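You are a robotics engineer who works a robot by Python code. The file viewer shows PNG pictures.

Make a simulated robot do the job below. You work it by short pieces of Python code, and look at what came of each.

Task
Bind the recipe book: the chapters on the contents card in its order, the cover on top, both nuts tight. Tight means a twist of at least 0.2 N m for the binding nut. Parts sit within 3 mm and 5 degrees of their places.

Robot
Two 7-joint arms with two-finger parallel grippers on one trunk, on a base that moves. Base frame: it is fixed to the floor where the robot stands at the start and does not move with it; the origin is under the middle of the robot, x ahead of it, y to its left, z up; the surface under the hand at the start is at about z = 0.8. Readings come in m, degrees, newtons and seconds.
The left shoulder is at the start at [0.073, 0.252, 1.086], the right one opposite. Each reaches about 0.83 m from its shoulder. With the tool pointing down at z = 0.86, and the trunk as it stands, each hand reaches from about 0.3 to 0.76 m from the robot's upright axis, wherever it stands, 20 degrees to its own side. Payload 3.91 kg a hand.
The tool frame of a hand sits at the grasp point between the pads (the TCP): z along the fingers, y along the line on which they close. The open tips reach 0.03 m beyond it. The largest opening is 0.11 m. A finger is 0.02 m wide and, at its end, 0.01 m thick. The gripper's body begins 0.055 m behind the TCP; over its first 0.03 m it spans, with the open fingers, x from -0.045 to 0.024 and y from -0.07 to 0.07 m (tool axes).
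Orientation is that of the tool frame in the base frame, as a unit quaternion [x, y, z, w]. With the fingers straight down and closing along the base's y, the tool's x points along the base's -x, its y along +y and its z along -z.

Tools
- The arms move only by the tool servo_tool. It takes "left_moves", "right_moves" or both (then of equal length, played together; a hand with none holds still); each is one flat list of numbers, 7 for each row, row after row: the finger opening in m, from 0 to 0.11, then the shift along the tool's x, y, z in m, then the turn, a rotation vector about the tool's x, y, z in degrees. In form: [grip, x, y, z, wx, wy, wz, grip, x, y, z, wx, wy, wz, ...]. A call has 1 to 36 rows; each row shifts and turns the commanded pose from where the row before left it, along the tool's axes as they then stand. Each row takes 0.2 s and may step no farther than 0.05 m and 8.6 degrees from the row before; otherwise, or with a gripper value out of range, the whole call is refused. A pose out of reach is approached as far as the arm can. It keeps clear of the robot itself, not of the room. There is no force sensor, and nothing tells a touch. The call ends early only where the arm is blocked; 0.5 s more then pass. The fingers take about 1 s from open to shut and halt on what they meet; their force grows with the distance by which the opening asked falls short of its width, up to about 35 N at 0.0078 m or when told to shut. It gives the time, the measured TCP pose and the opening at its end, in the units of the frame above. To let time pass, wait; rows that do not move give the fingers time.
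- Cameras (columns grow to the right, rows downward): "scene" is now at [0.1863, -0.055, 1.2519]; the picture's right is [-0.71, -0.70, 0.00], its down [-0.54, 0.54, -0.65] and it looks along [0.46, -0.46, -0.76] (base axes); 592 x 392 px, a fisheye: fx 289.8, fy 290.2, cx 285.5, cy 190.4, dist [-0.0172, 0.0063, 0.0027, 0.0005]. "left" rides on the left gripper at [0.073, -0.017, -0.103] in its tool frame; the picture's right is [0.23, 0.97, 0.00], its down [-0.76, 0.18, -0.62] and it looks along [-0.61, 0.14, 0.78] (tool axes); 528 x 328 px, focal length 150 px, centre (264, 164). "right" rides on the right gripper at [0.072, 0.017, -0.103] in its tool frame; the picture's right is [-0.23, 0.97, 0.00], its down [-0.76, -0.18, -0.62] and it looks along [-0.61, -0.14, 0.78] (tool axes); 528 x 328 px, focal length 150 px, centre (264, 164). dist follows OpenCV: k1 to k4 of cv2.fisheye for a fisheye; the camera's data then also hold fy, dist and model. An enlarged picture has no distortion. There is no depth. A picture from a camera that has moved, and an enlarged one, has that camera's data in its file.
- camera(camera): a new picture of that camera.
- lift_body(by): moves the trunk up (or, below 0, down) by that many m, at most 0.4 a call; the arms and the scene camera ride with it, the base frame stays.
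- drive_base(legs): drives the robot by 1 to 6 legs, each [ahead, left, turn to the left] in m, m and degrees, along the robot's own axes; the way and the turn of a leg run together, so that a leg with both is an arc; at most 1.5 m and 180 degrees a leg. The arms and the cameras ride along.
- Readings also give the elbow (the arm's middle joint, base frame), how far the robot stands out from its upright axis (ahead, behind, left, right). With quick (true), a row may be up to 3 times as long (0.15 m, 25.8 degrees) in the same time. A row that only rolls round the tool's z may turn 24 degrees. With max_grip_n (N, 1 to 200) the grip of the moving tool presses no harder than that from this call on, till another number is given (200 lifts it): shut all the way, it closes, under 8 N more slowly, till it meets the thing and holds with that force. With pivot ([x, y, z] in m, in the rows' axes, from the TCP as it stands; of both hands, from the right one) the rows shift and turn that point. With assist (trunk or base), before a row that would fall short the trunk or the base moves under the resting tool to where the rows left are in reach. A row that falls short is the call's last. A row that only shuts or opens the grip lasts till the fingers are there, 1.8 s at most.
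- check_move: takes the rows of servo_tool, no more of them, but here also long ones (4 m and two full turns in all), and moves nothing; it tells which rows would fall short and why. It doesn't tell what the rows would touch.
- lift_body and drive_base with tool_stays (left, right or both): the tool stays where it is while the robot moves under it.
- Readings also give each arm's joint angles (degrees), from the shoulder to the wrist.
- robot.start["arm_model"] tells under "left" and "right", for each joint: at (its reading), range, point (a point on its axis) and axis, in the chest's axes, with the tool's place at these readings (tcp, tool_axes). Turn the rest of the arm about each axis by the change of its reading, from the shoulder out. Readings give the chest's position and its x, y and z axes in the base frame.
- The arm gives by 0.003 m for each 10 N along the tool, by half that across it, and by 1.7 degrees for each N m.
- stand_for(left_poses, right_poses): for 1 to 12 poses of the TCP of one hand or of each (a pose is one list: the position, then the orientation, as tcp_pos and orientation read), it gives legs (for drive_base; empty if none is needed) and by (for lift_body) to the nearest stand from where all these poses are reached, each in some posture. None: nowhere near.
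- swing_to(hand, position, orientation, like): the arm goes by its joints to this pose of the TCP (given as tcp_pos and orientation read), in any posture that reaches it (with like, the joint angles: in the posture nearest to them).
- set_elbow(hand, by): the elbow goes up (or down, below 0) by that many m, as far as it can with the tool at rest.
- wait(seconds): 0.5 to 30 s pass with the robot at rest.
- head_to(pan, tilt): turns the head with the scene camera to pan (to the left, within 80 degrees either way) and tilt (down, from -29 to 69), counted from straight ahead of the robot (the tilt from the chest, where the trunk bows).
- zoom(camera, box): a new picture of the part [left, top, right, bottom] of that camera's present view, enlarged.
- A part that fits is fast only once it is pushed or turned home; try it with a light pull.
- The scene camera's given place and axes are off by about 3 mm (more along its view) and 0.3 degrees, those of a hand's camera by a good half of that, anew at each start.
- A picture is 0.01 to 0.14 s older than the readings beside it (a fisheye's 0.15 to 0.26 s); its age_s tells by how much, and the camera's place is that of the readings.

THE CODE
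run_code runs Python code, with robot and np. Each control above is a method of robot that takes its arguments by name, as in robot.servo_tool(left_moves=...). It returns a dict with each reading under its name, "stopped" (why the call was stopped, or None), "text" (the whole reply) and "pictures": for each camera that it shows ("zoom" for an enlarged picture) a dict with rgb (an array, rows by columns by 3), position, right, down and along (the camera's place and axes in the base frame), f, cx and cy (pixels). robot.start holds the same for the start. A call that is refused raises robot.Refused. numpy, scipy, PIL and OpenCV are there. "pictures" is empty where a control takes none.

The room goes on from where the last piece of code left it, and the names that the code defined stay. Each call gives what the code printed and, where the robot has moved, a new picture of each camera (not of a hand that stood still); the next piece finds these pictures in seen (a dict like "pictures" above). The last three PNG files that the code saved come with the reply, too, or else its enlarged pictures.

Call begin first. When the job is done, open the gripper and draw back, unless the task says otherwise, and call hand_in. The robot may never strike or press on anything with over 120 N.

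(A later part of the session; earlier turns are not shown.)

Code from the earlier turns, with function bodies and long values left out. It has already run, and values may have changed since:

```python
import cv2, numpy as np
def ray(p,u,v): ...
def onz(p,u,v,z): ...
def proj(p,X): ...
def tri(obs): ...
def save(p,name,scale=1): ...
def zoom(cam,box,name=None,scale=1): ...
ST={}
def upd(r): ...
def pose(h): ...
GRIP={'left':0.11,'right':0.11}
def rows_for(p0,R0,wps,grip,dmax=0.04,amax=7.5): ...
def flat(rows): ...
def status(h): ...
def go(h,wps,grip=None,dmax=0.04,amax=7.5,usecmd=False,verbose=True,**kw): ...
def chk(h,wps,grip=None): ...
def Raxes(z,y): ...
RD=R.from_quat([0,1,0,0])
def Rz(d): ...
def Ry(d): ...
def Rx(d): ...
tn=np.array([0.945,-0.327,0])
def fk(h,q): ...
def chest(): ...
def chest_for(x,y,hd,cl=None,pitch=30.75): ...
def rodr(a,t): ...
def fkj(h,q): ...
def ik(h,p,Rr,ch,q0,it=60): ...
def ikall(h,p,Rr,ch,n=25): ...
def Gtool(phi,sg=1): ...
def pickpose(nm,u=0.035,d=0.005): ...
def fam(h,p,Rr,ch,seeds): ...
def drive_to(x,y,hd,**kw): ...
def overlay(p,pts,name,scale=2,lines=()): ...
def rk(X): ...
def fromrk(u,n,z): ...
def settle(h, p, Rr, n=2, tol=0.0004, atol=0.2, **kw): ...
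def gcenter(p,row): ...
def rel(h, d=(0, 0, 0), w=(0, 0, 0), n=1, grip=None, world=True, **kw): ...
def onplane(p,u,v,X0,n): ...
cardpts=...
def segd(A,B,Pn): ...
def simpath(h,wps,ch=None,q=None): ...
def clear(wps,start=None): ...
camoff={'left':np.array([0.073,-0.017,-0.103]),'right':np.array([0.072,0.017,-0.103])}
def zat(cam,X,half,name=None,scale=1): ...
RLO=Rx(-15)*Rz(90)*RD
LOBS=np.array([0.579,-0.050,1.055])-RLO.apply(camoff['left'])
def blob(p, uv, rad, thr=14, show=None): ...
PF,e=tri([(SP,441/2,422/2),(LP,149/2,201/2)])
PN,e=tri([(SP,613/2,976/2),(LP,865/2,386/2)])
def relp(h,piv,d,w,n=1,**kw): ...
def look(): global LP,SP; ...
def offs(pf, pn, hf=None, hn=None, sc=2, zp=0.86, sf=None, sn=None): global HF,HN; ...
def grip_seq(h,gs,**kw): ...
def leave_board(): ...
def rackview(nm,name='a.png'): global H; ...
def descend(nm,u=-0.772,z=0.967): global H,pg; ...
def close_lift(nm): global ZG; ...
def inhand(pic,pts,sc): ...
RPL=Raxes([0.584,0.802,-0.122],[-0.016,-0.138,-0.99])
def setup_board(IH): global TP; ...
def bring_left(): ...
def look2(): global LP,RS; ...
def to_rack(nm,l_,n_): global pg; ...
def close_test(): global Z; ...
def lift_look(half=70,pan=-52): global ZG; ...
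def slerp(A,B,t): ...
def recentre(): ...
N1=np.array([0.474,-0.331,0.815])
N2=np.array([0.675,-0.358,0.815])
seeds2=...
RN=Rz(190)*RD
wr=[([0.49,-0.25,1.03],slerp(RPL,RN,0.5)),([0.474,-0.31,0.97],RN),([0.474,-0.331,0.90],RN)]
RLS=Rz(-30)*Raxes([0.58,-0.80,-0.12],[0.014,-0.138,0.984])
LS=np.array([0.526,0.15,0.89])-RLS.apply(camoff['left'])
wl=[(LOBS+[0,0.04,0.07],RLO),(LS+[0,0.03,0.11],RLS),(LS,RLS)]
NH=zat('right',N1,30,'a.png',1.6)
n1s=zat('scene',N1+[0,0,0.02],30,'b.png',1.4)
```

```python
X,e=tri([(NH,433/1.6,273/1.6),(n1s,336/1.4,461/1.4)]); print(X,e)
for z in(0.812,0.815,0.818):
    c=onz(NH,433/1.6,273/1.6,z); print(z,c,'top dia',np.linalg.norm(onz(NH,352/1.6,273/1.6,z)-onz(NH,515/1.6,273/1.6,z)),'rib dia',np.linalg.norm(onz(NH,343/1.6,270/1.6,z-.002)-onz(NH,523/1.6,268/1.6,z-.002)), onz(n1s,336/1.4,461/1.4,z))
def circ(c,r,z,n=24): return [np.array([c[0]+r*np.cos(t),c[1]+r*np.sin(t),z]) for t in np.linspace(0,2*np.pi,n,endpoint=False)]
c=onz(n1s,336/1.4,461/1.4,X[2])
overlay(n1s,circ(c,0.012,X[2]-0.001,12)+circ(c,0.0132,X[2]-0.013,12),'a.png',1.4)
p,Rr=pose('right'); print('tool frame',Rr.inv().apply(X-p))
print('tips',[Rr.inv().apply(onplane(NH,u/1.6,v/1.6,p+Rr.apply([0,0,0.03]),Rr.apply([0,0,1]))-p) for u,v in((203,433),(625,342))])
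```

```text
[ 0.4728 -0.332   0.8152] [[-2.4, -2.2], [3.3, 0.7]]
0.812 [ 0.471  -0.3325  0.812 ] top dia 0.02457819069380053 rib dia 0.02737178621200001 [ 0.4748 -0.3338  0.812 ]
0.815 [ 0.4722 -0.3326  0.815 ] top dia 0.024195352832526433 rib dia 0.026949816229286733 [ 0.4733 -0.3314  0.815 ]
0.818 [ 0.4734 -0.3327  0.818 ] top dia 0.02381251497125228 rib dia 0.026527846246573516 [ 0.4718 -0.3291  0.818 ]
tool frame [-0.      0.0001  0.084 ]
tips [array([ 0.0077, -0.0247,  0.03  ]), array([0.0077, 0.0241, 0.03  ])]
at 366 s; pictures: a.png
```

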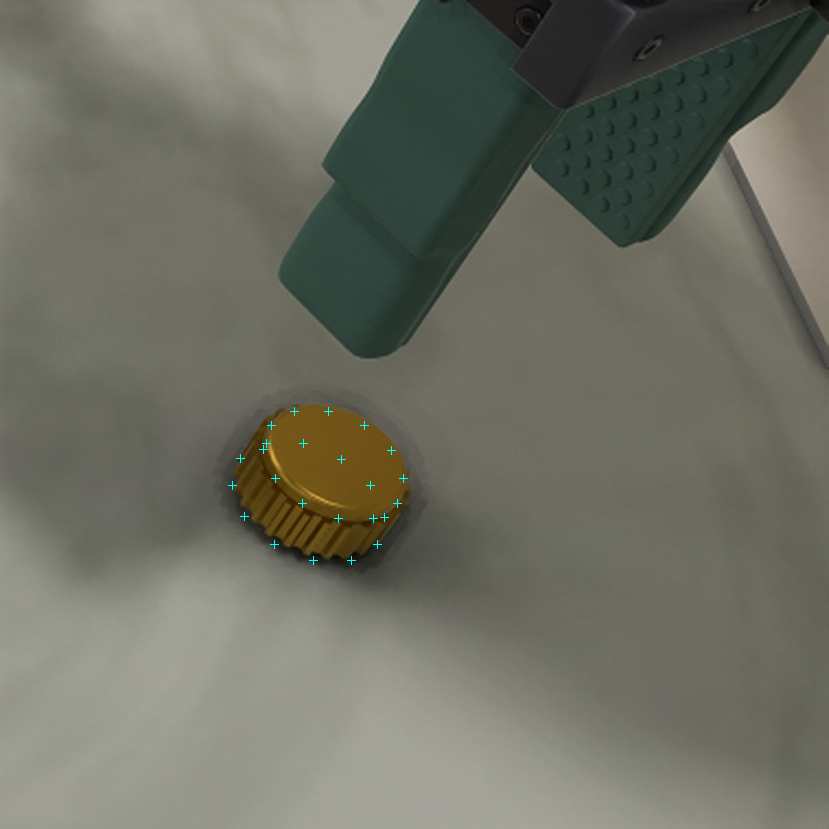

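```python
rel('right',[0,0,-0.050],n=4)
rel('right',[0,0,-0.013],n=3)
NH=zoom('right',[215,105,315,175],'a.png',1.8)
n1s=zat('scene',N1+[0,0,0.0],20,'b.png',1.4)
```

```text
right moved mm [  1.2  -0.7 -48.7] deg [0. 0. 0.] at [ 0.4742 -0.3328  0.8505] w 0.0455 stop None
right moved mm [ -1.3   0.8 -12.5] deg [-0.    0.   -0.11] at [ 0.4729 -0.332   0.838 ] w 0.0455 stop None
at 368 s; pictures: scene, right, a.png, b.png
```

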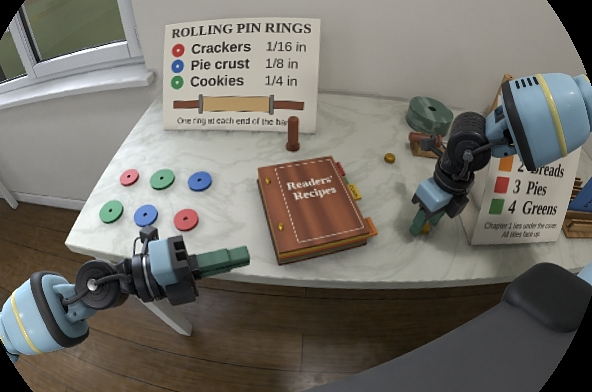

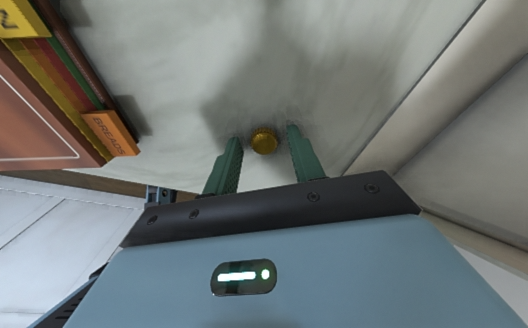

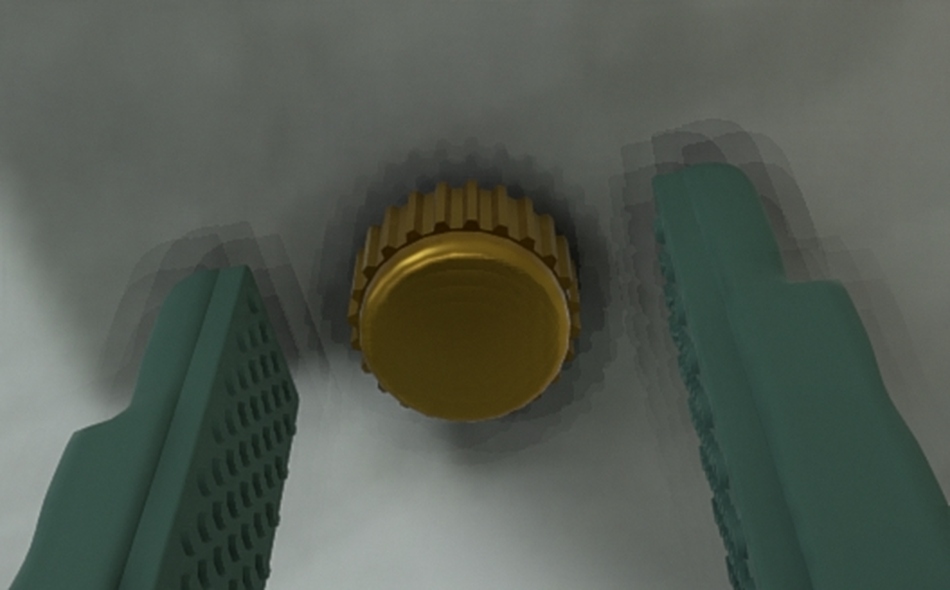

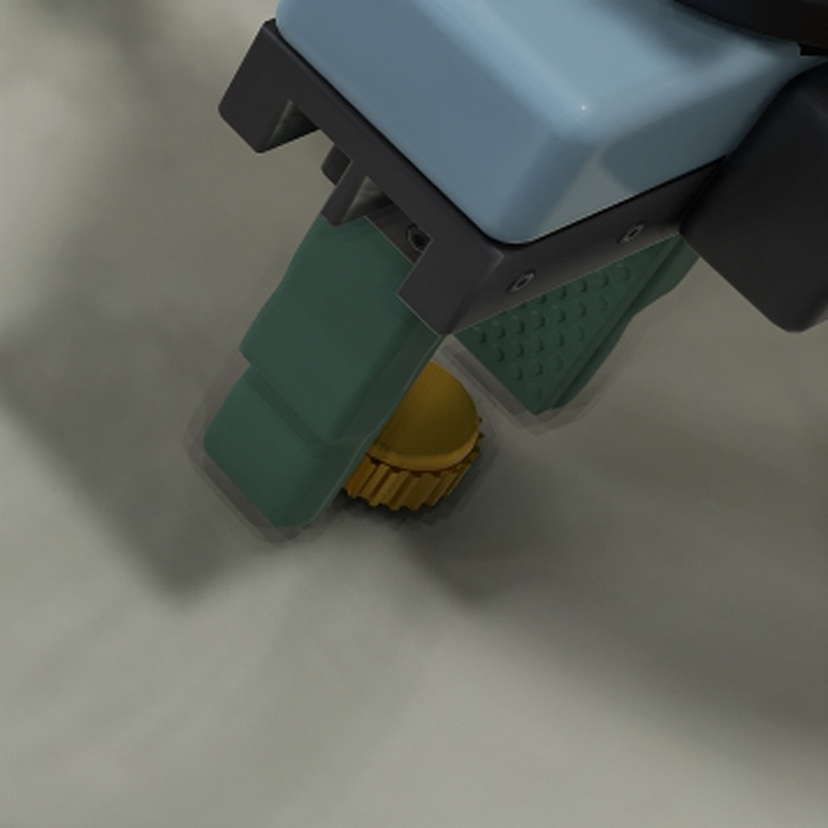

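```python
def camtool(h,pic):
    # the same picture with the camera put at its nominal place in the tool frame
    p,Rr=pose(h); q=dict(pic); Ri=Rr.inv()
    q['position']=camoff[h].copy()
    for k in('right','down','along'): q[k]=Ri.apply(pic[k])
    return q
T=camtool('right',NH); print({k:T[k] for k in('right','down','along')}, pose('right')[1].inv().apply(NH['position']-pose('right')[0]))
for z in(0.018,0.020,0.022,0.024,0.026):
    print(z,onz(T,465/1.8,326/1.8,z),'dia',np.linalg.norm(onz(T,360/1.8,333/1.8,z)-onz(T,570/1.8,320/1.8,z)))
print('left tip corners',onz(T,248/1.8,265/1.8,0.03),onz(T,299/1.8,399/1.8,0.03),'right',onz(T,653/1.8,178/1.8,0.03))
for z in(0.031,0.034,0.037,0.040): print('bottom front',z,onz(T,457/1.8,183/1.8,z))
```

```text
{'right': array([-0.2281,  0.9737, -0.0008]), 'down': array([-0.7619, -0.179 , -0.6224]), 'along': array([-0.6062, -0.1413,  0.7827])} [ 0.0731  0.0174 -0.1035]
0.018 [0.0018 0.0005 0.018 ] dia 0.023185850687813547
0.02 [0.0007 0.0002 0.02  ] dia 0.023569087889265008
0.022 [-0.0005 -0.0001  0.022 ] dia 0.023952325090716473
0.024 [-0.0016 -0.0003  0.024 ] dia 0.024335562292167934
0.026 [-0.0028 -0.0006  0.026 ] dia 0.024718799493619402
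left tip corners [ 0.0087 -0.024   0.03  ] [-0.0107 -0.024   0.03  ] right [0.0087 0.0236 0.03  ]
bottom front 0.031 [0.0126 0.0021 0.031 ]
bottom front 0.034 [0.0113 0.0018 0.034 ]
bottom front 0.037 [0.01   0.0014 0.037 ]
bottom front 0.04 [0.0086 0.0011 0.04  ]
at 368 s; pictures: none, as the robot has not moved
```

```python
rel('right',[0,0,-0.0017],n=1)
grip_seq('right',[0.034]); grip_seq('right',[0.0,0.0]); upd(robot.wait(seconds=0.6)); print(ST['right_width'])
NH=zoom('right',[215,105,315,175],'a.png',1.5)
rel('right',[0,0,0.02],n=4)
rel('right',[0,0,0.07],n=3)
NH=zoom('right',[215,105,315,175],'b.png',1.5)
```

```text
right moved mm [ 0.4 -0.2 -1.3] deg [ 0.   -0.    0.11] at [ 0.4733 -0.3322  0.8367] w 0.0455 stop None
right w 0.0343 at [0.4735, -0.3322, 0.8367] None
right w 0.0247 at [0.4735, -0.3322, 0.8367] None
0.0247
right moved mm [-0.7 -0.4 19. ] deg [-0.01  0.11  0.  ] at [ 0.4728 -0.3326  0.8557] w 0.0247 stop None
right moved mm [-0.5  2.2 69.7] deg [ 0.   -0.    0.11] at [ 0.4723 -0.3304  0.9254] w 0.0247 stop None
at 373 s; pictures: scene, right, a.png, b.png
```

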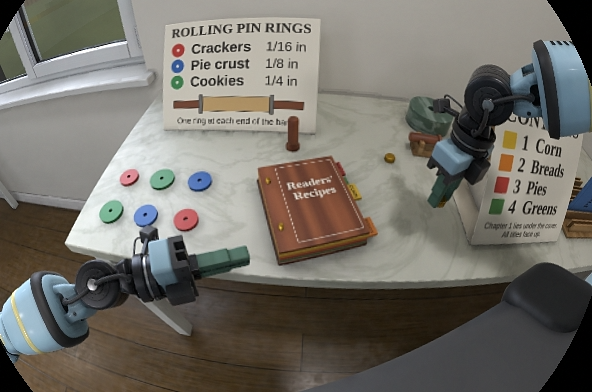

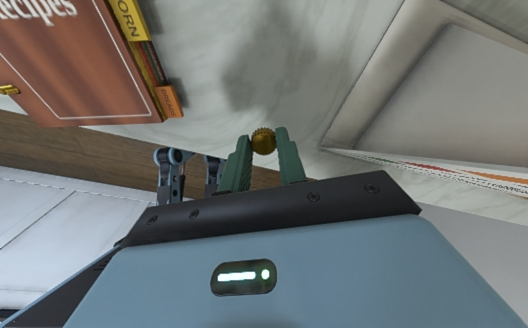

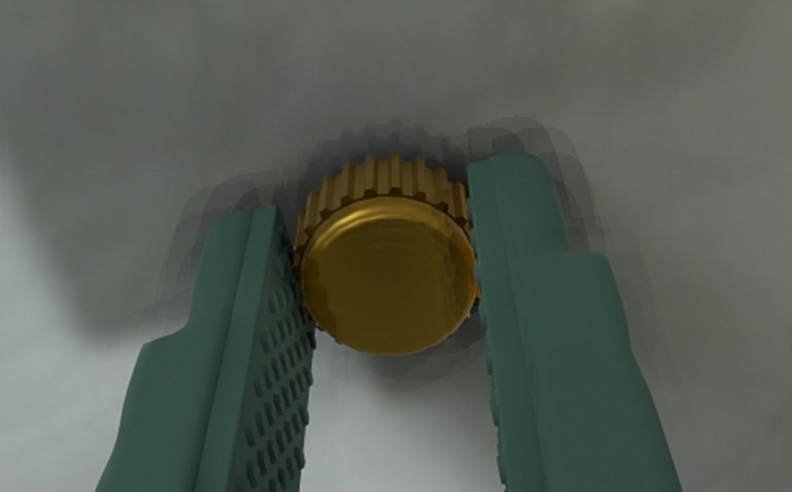

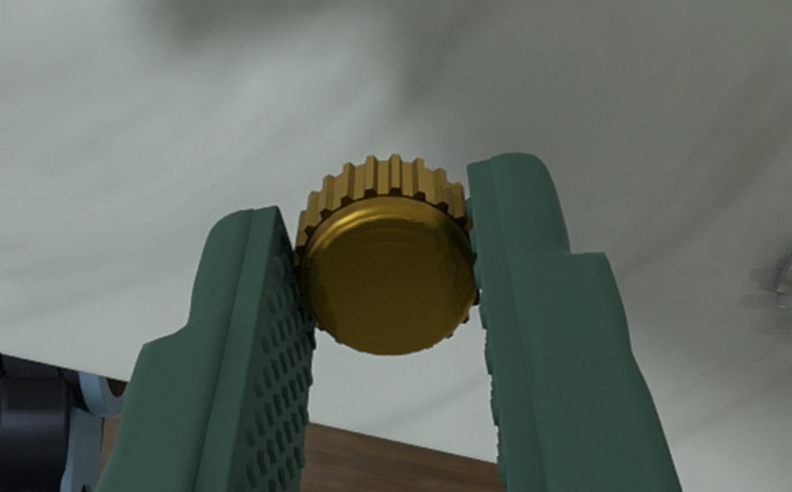

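```python
RN=Rz(180)*RD
go('right',[([0.51,-0.15,0.96],RN),([0.526,-0.0545,0.945],RN),([0.526,-0.0545,0.925],RN)],dmax=0.025,amax=5)
def look3(P):
    global NH,LV,SV
    NH=zoom('right',[205,90,325,170],'a.png',1.6)
    LV=zat('left',P+[0,0,0.012],28,'b.png',1.8)
    SV=zat('scene',P+[0,0,0.015],24,'c.png',1.4)
look3(PN)
```

```text
err mm [ -3.6 -34.8  25.1] deg [ 0.23 -0.23  0.  ]
right tcp [ 0.5224 -0.0893  0.9501] z [ 0.004  0.004 -1.   ] y [ 0.    -1.    -0.004] w 0.0247 j [-49.0, 146.6, 86.6, 107.9, -81.2, 89.5, 74.5] elb [0.4108, -0.3761, 1.1385]
at 376 s; pictures: scene, right, a.png, b.png, c.png
```

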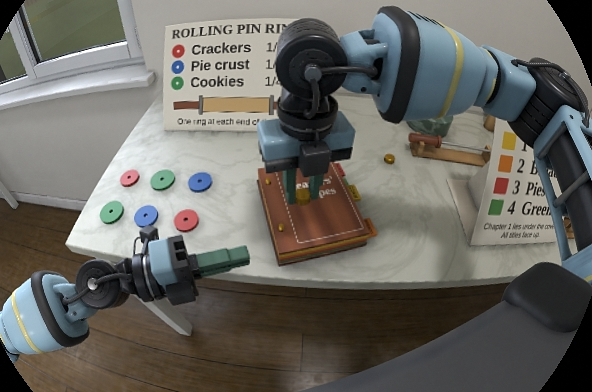

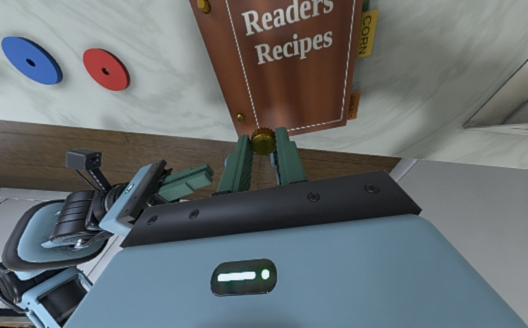

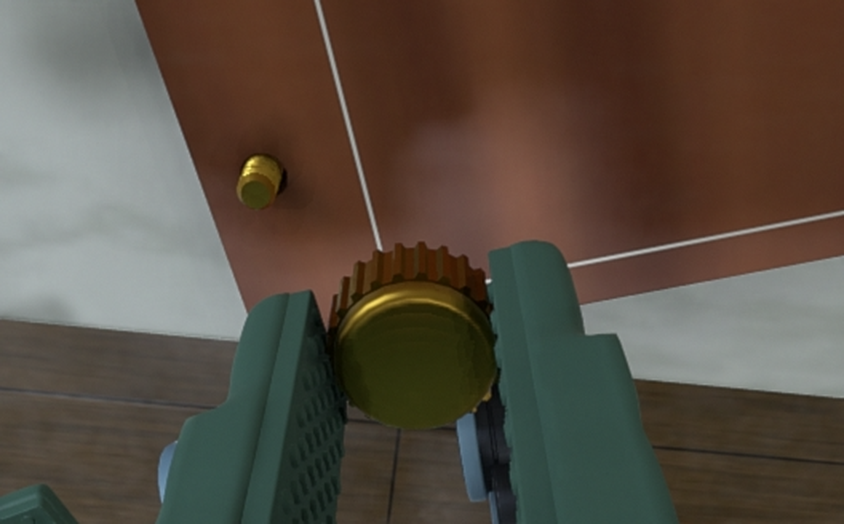

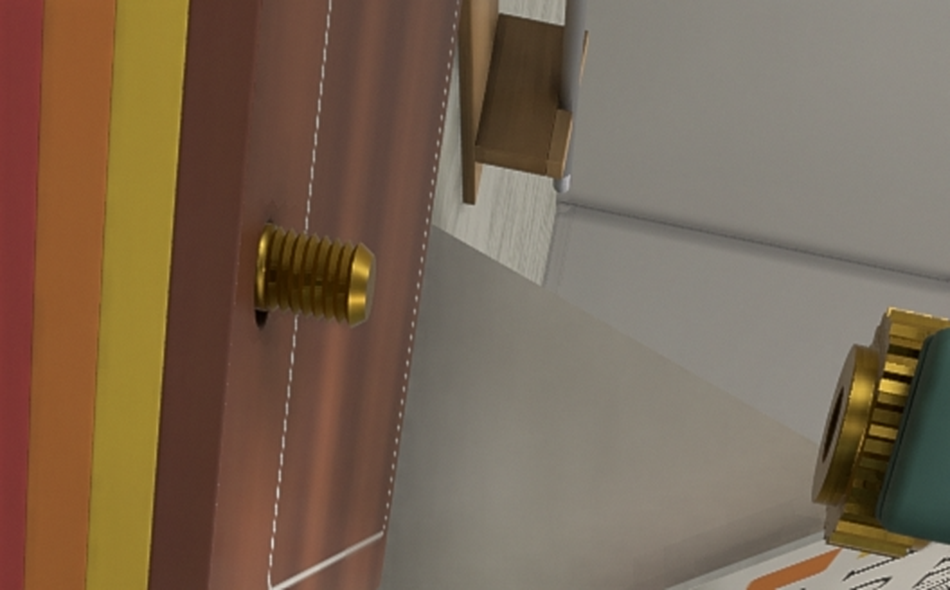

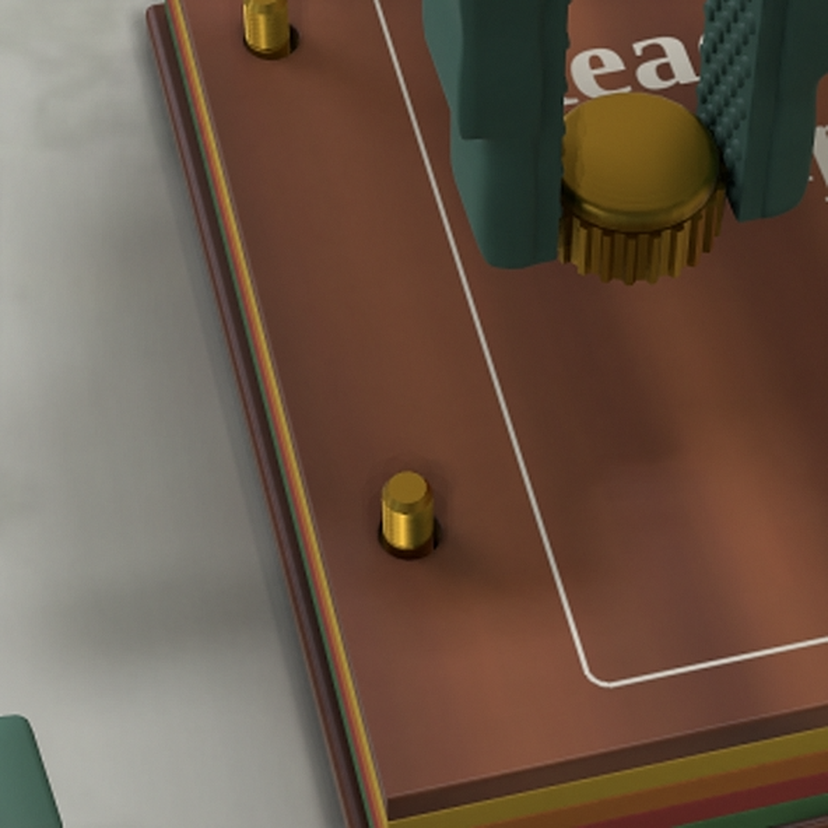

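```python
drive_to(0.075,0.17,0,tool_stays='both')
status('right'); status('left')
upd(robot.head_to(pan=-30,tilt=48))
wr=[([0.526,-0.0545,0.945],RN),([0.526,-0.0545,0.925],RN)]
r=chk('right',wr+[([0.526,-0.0545,0.885],RN)])
if 'every row' in r['text']:
    go('right',wr,dmax=0.02,amax=5); look3(PN)
```

```text
drive None [0.0762, 0.1713, -0.1] chest [0.1318, 0.169, 1.0958]
right tcp [ 0.5209 -0.0884  0.9506] z [ 0.004  0.004 -1.   ] y [ 0.002 -1.    -0.004] w 0.0247 j [-46.3, 122.3, 84.6, 119.4, -81.4, 91.3, 61.6] elb [0.349, -0.3458, 1.1296]
left tcp [0.4631 0.0364 0.8882] z [ 0.108 -0.987 -0.122] y [-0.058 -0.129  0.99 ] w 0.006 j [108.5, 20.8, -109.7, 114.8, -51.9, -17.6, 29.6] elb [0.4571, 0.5159, 1.0064]
every row is in reach
err mm [ 0.1 -1.2 -0.6] deg [ 0.23 -0.11  0.11]
right tcp [ 0.5261 -0.0557  0.9244] z [ 0.002  0.004 -1.   ] y [ 0.002 -1.    -0.004] w 0.0247 j [-47.8, 127.8, 81.6, 118.9, -83.6, 87.1, 66.3] elb [0.3727, -0.3266, 1.1218]
at 382 s; pictures: scene, right, a.png, b.png, c.png
```

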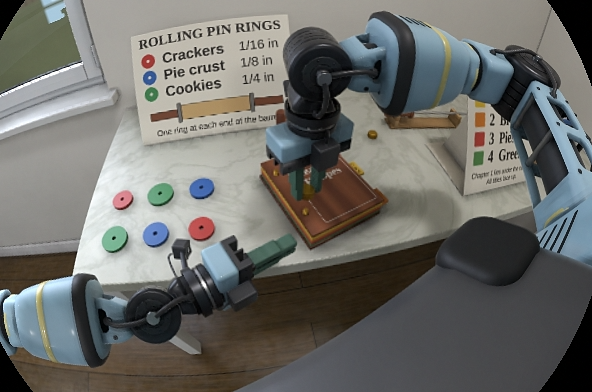

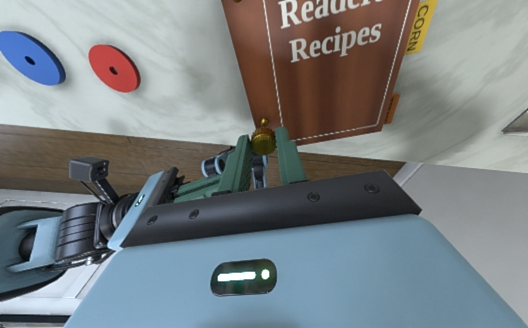

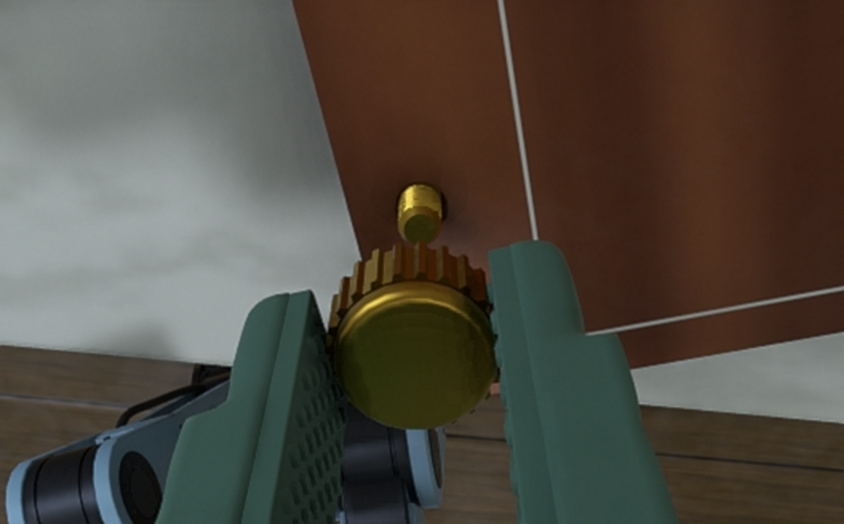

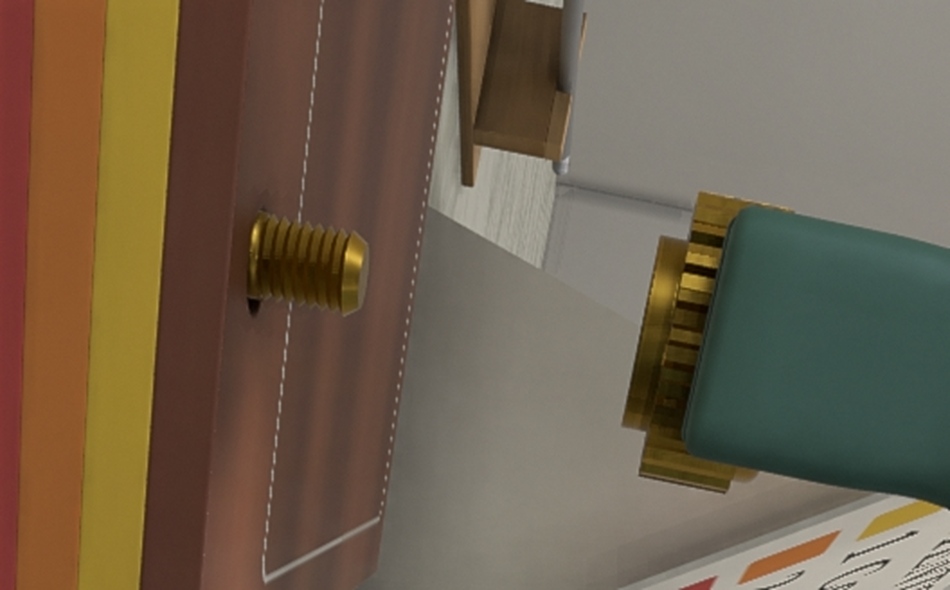

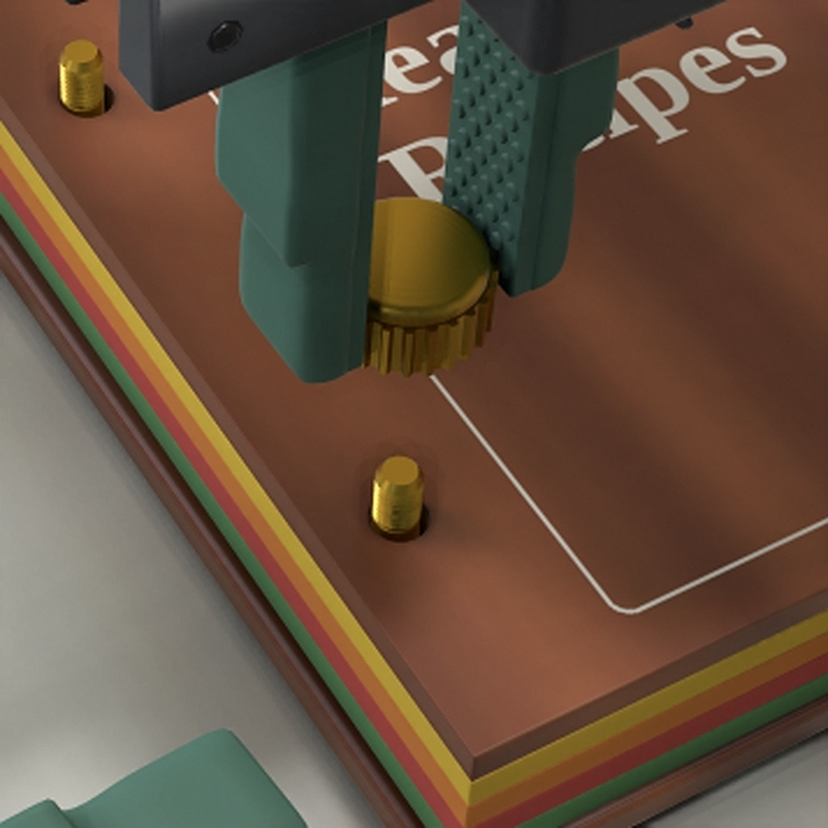

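```python
ey=np.array([0,1.,0]); ex=np.array([1.,0,0]); ez=np.array([0,0,1.])
A=onplane(LV,362/1.8,274/1.8,PN,ey); B=onplane(LV,641/1.8,332/1.8,PN,ey); print('left view post',A,'nut bottom',B,'diff mm',(A-B)*1000)
print('collar dia',np.linalg.norm(onplane(LV,659/1.8,237/1.8,PN,ey)-onplane(LV,623/1.8,427/1.8,PN,ey)))
print('fingertip', onplane(LV,706/1.8,335/1.8,PN+0.02*ey,ey), 'finger edges',onplane(LV,750/1.8,207/1.8,PN+0.02*ey,ey),onplane(LV,700/1.8,456/1.8,PN+0.02*ey,ey))
print('post base',onplane(LV,258/1.8,259/1.8,PN,ey))
gap=B[2]-A[2]
p,Rr=pose('right'); T=camtool('right',NH)
zt=0.0225
nt=onz(T,416/1.6,354/1.6,zt); pt=onz(T,421/1.6,229/1.6,zt+0.0145+gap); print('tool: nut',nt,'post',pt,'base diff mm',Rr.apply(pt-nt)*1000)
a_=onz(SV,400/1.4,469/1.4,0.860); b_=onz(SV,410/1.4,258/1.4,0.860+gap+0.0145); print('scene diff',(a_-b_)*1000, SV['position'])
```

```text
left view post [ 0.526  -0.0538  0.8595] nut bottom [ 0.526  -0.0538  0.8902] diff mm [  0.0176   0.     -30.715 ]
collar dia 0.01768079231166545
fingertip [ 0.5267 -0.0338  0.8964] finger edges [ 0.5373 -0.0338  0.8978] [ 0.5165 -0.0338  0.8985]
post base [ 0.5254 -0.0538  0.8481]
tool: nut [-0.0014 -0.      0.0225] post [-0.0023  0.0008  0.0677] base diff mm [ -0.7603  -0.6555 -45.2196]
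scene diff [ -4.6964   1.9656 -45.215 ] [0.2761 0.132  1.2531]
at 382 s; pictures: none, as the robot has not moved
```

```python
rel('right',[0,-0.001,-0.0275],n=5)
look3(PN)
```

```text
right moved mm [  0.4   1.7 -26.4] deg [ 0.   -0.11 -0.  ] at [ 0.5265 -0.054   0.898 ] w 0.0247 stop None
at 383 s; pictures: scene, right, a.png, b.png, c.png
```

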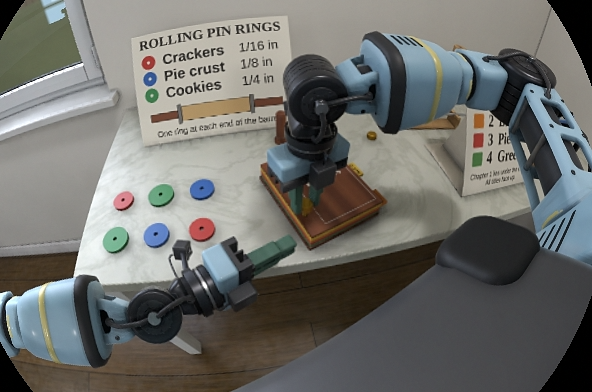

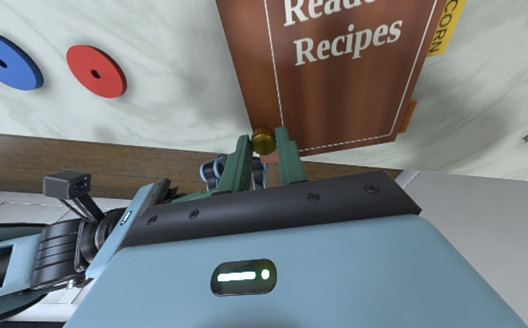

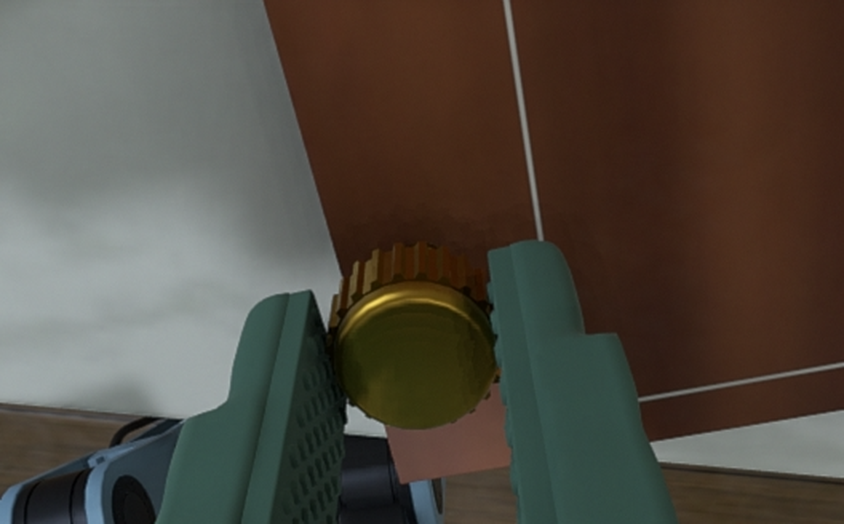

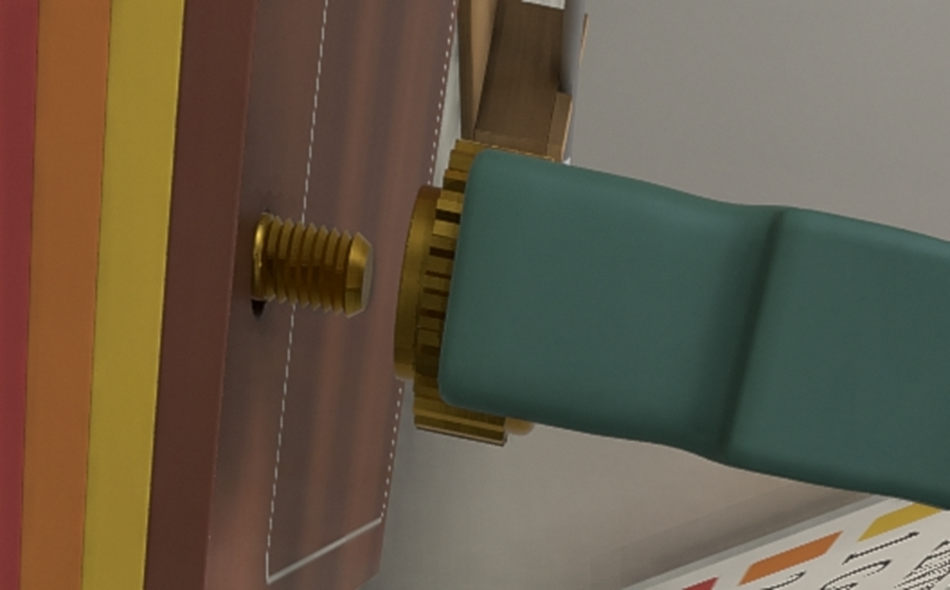

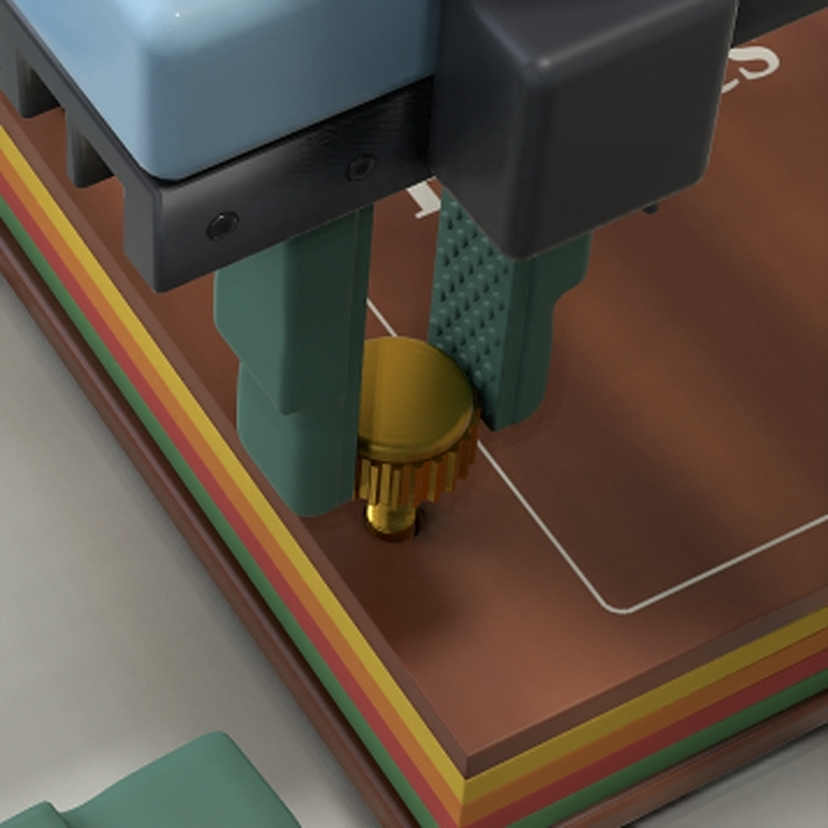

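```python
def side(name='b.png',sc=1.8,P=None):
    global LV
    LV=zat('left',(PN if P is None else P)+[0,0,0.004],22,name,sc)
side('a.png')
rel('right',[0,0,-0.007],n=5)
side('b.png'); status('right')
```

```text
right moved mm [ 0.  -2.  -7.2] deg [-0.    0.11  0.  ] at [ 0.5265 -0.056   0.8908] w 0.0247 stop None
right tcp [ 0.5265 -0.056   0.8908] z [ 0.002  0.004 -1.   ] y [ 0.002 -1.    -0.004] w 0.0247 j [-49.0, 128.4, 75.7, 118.9, -87.3, 81.5, 66.4] elb [0.3772, -0.3256, 1.1228]
at 385 s; pictures: scene, right, a.png, b.png
```

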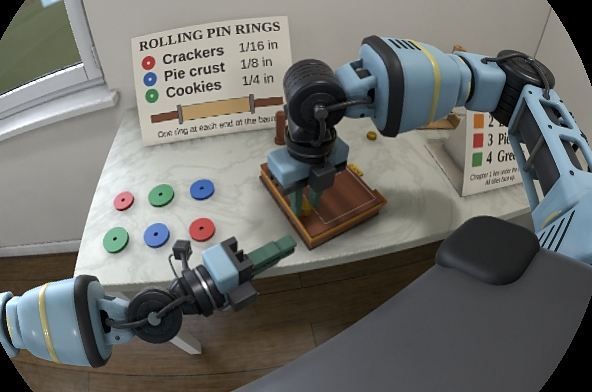

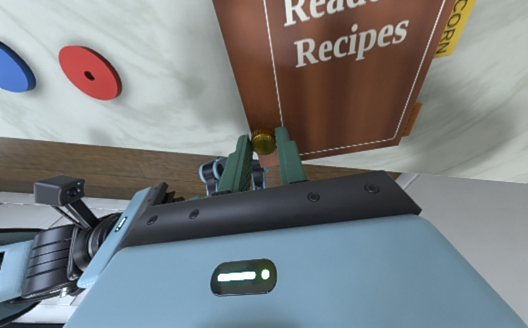

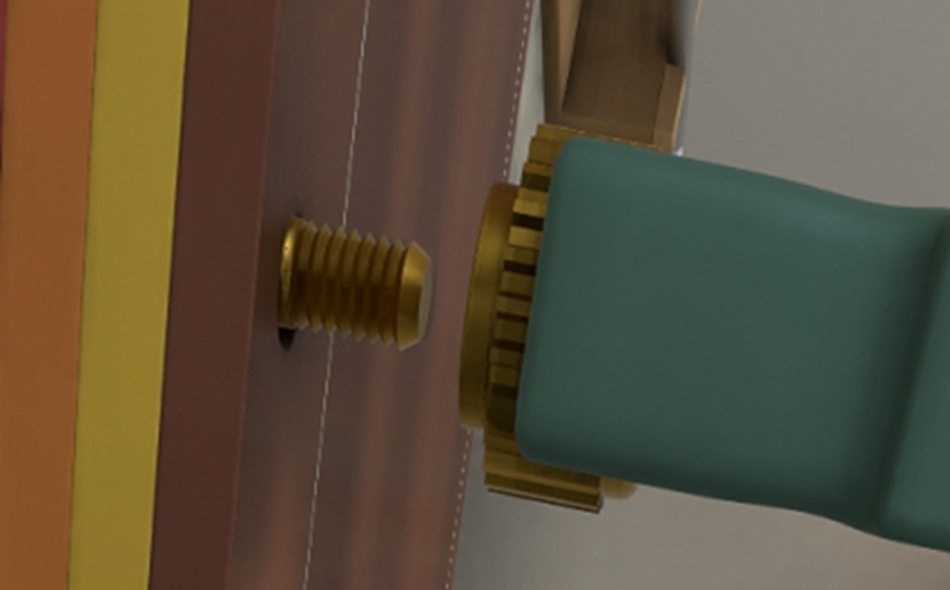

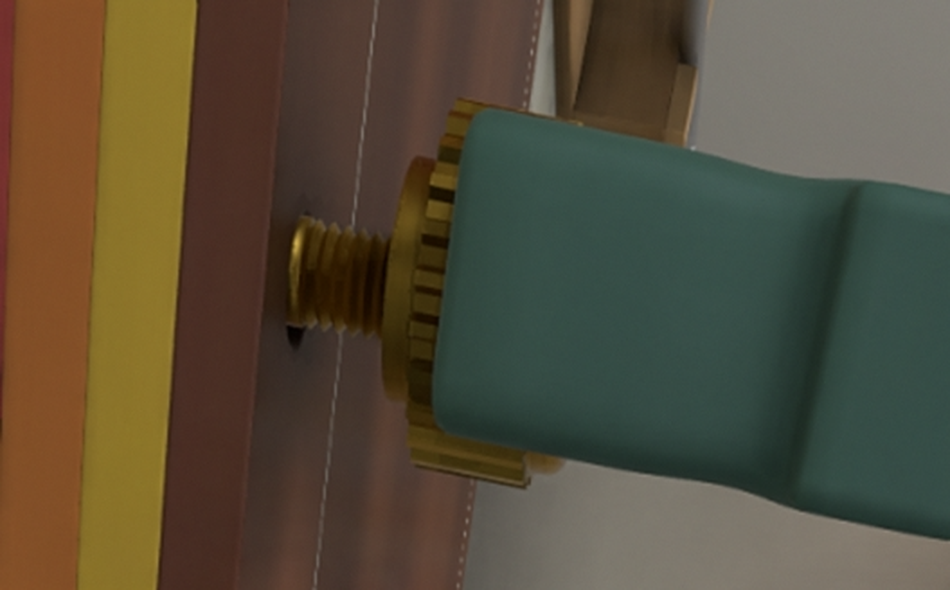

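```python
rel('right',[-0.0006,0,-0.003],n=3)
side('b.png'); status('right')
```

```text
right moved mm [ 0.3  0.4 -3. ] deg [ 0.   -0.11 -0.  ] at [ 0.5268 -0.0556  0.8878] w 0.0247 stop None
right tcp [ 0.5268 -0.0556  0.8878] z [ 0.004  0.004 -1.   ] y [ 0.002 -1.    -0.004] w 0.0247 j [-48.1, 128.9, 72.6, 118.6, -87.5, 79.1, 66.3] elb [0.375, -0.324, 1.1361]
at 386 s; pictures: scene, right, b.png
```

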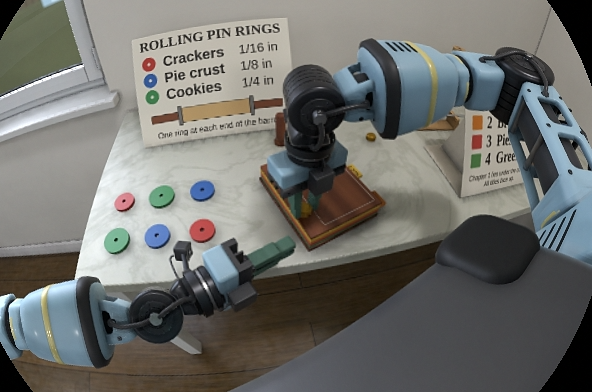

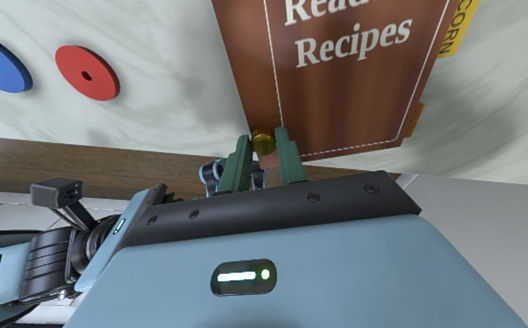

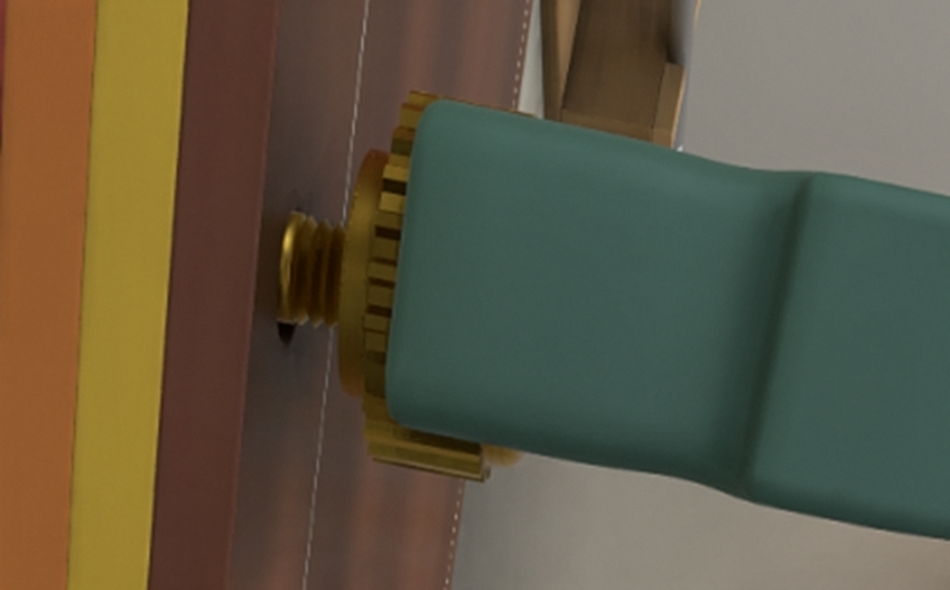

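```python
rel('right',[-0.0002,0,-0.0025],n=3)
side('b.png'); status('right')
```

```text
right moved mm [-0.7  0.1 -0.4] deg [ 0.   -0.11 -0.  ] at [ 0.5261 -0.0555  0.8874] w 0.0247 stop None
right tcp [ 0.5261 -0.0555  0.8874] z [ 0.006  0.004 -1.   ] y [ 0.002 -1.    -0.004] w 0.0247 j [-48.2, 128.8, 72.5, 118.8, -87.8, 79.0, 66.5] elb [0.3749, -0.32, 1.1324]
at 386 s; pictures: scene, b.png
```

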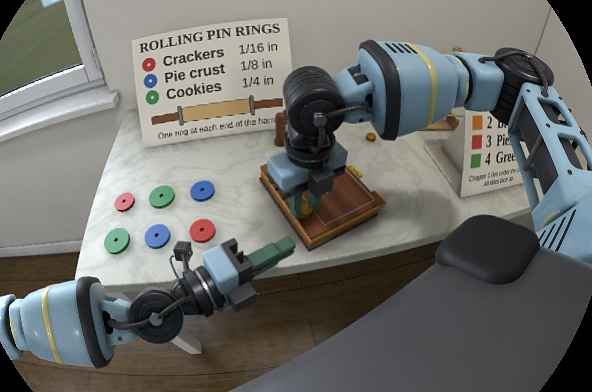

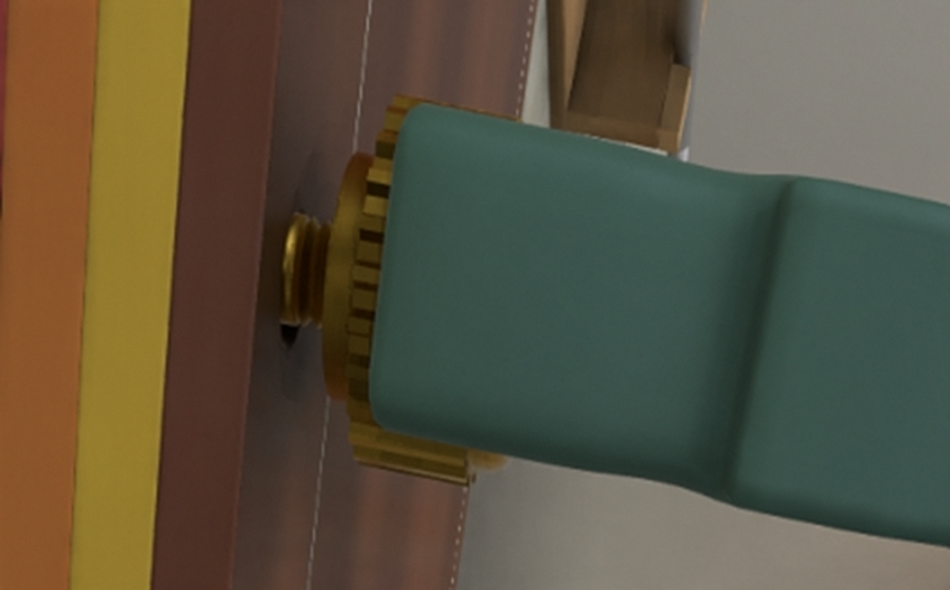

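```python
rel('right',[0,0,-0.0015],n=2)
side('b.png'); status('right')
```

```text
right moved mm [0. 0. 0.] deg [0. 0. 0.] at [ 0.5261 -0.0555  0.8874] w 0.0246 stop None
right tcp [ 0.5261 -0.0555  0.8874] z [ 0.006  0.004 -1.   ] y [ 0.002 -1.    -0.004] w 0.0246 j [-48.2, 128.8, 72.4, 118.8, -87.8, 78.9, 66.4] elb [0.3749, -0.32, 1.1324]
at 387 s; pictures: scene, b.png
```

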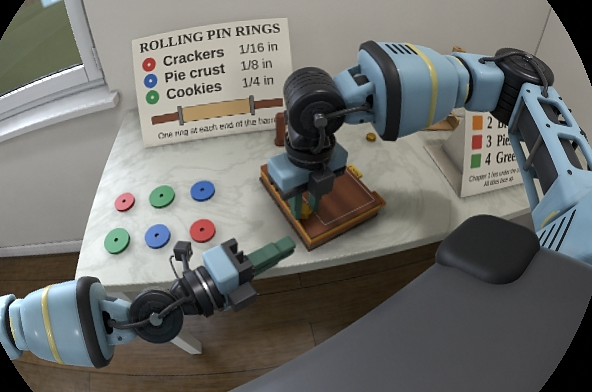

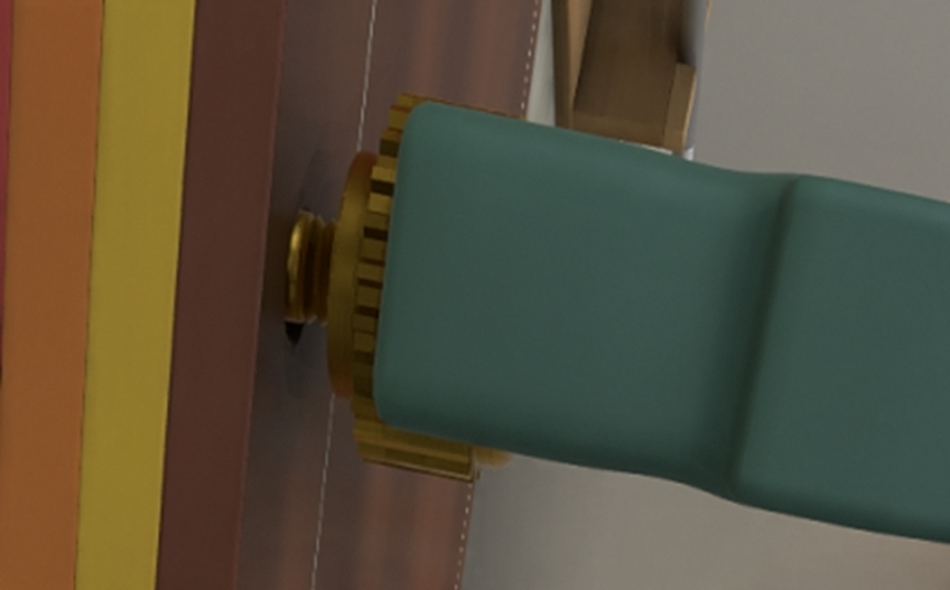

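```python
def yaw(h):
    x=pose(h)[1].as_matrix()[:,0]; return np.degrees(np.arctan2(x[1],x[0]))
def turn(h,deg,dz=0.0,step=10,grip=None,**kw):
    n=int(np.ceil(abs(deg)/step)); g=GRIP[h] if grip is None else grip
    y0=yaw(h); j0=ST[h+'_joint angles'][6]; z0=ST[h+'_tcp_pos'][2]
    r=upd(robot.servo_tool(**{h+'_moves':flat([[g,0,0,dz/n,0,0,deg/n]]*n)},**kw)); GRIP[h]=g
    d=(y0-yaw(h)-deg+180)%360-180
    print(h,'turn',deg,'lag',round(-d,2),'tcp',ST[h+'_tcp_pos'],'zaxis',pose(h)[1].as_matrix()[:,2].round(3),'w',ST[h+'_width'],'j7',ST[h+'_joint angles'][6],'stop',r['stopped'])
    return r
r=turn('right',90,dz=0.0003)
print(r['text'][-600:])
side('b.png')
SV=zat('scene',PN+[0.02,-0.04,0],60,'c.png',1.3)
```

```text
right turn 90 lag -0.28 tcp [0.5256, -0.0569, 0.8858] zaxis [ 0.003 -0.003 -1.   ] w 0.0246 j7 156.6 stop None
eft_elbow: [0.4553, 0.5184, 1.0069]
right_tcp_pos: [0.5256, -0.0569, 0.8858]
right_orientation: [-0.706, 0.708, -0.002, 0.0]
right_width: 0.0246
right_joint angles: [-46.2, 129.2, 70.8, 118.9, -86.9, 78.5, 156.6]
right_elbow: [0.3795, -0.3203, 1.1357]
right joints allow a turn about the tool's z of: [10.0, -320.0]
trunk travel left (down, up): [-0.36, 0.155]
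robot x, y, heading: [0.0763, 0.1715, -0.1]
stands out: [0.505, 0.305, 0.411, 0.564]
chest position: [0.1299, 0.1707, 1.102]
chest axes: [[0.8633, 0.0035, -0.5047], [-0.004, 1.0, 0.0], [0.5047, 0.002, 0.8633]]
head pan, tilt: [-30.0, 48.0]
at 389 s; pictures: scene, right, b.png, c.png
```

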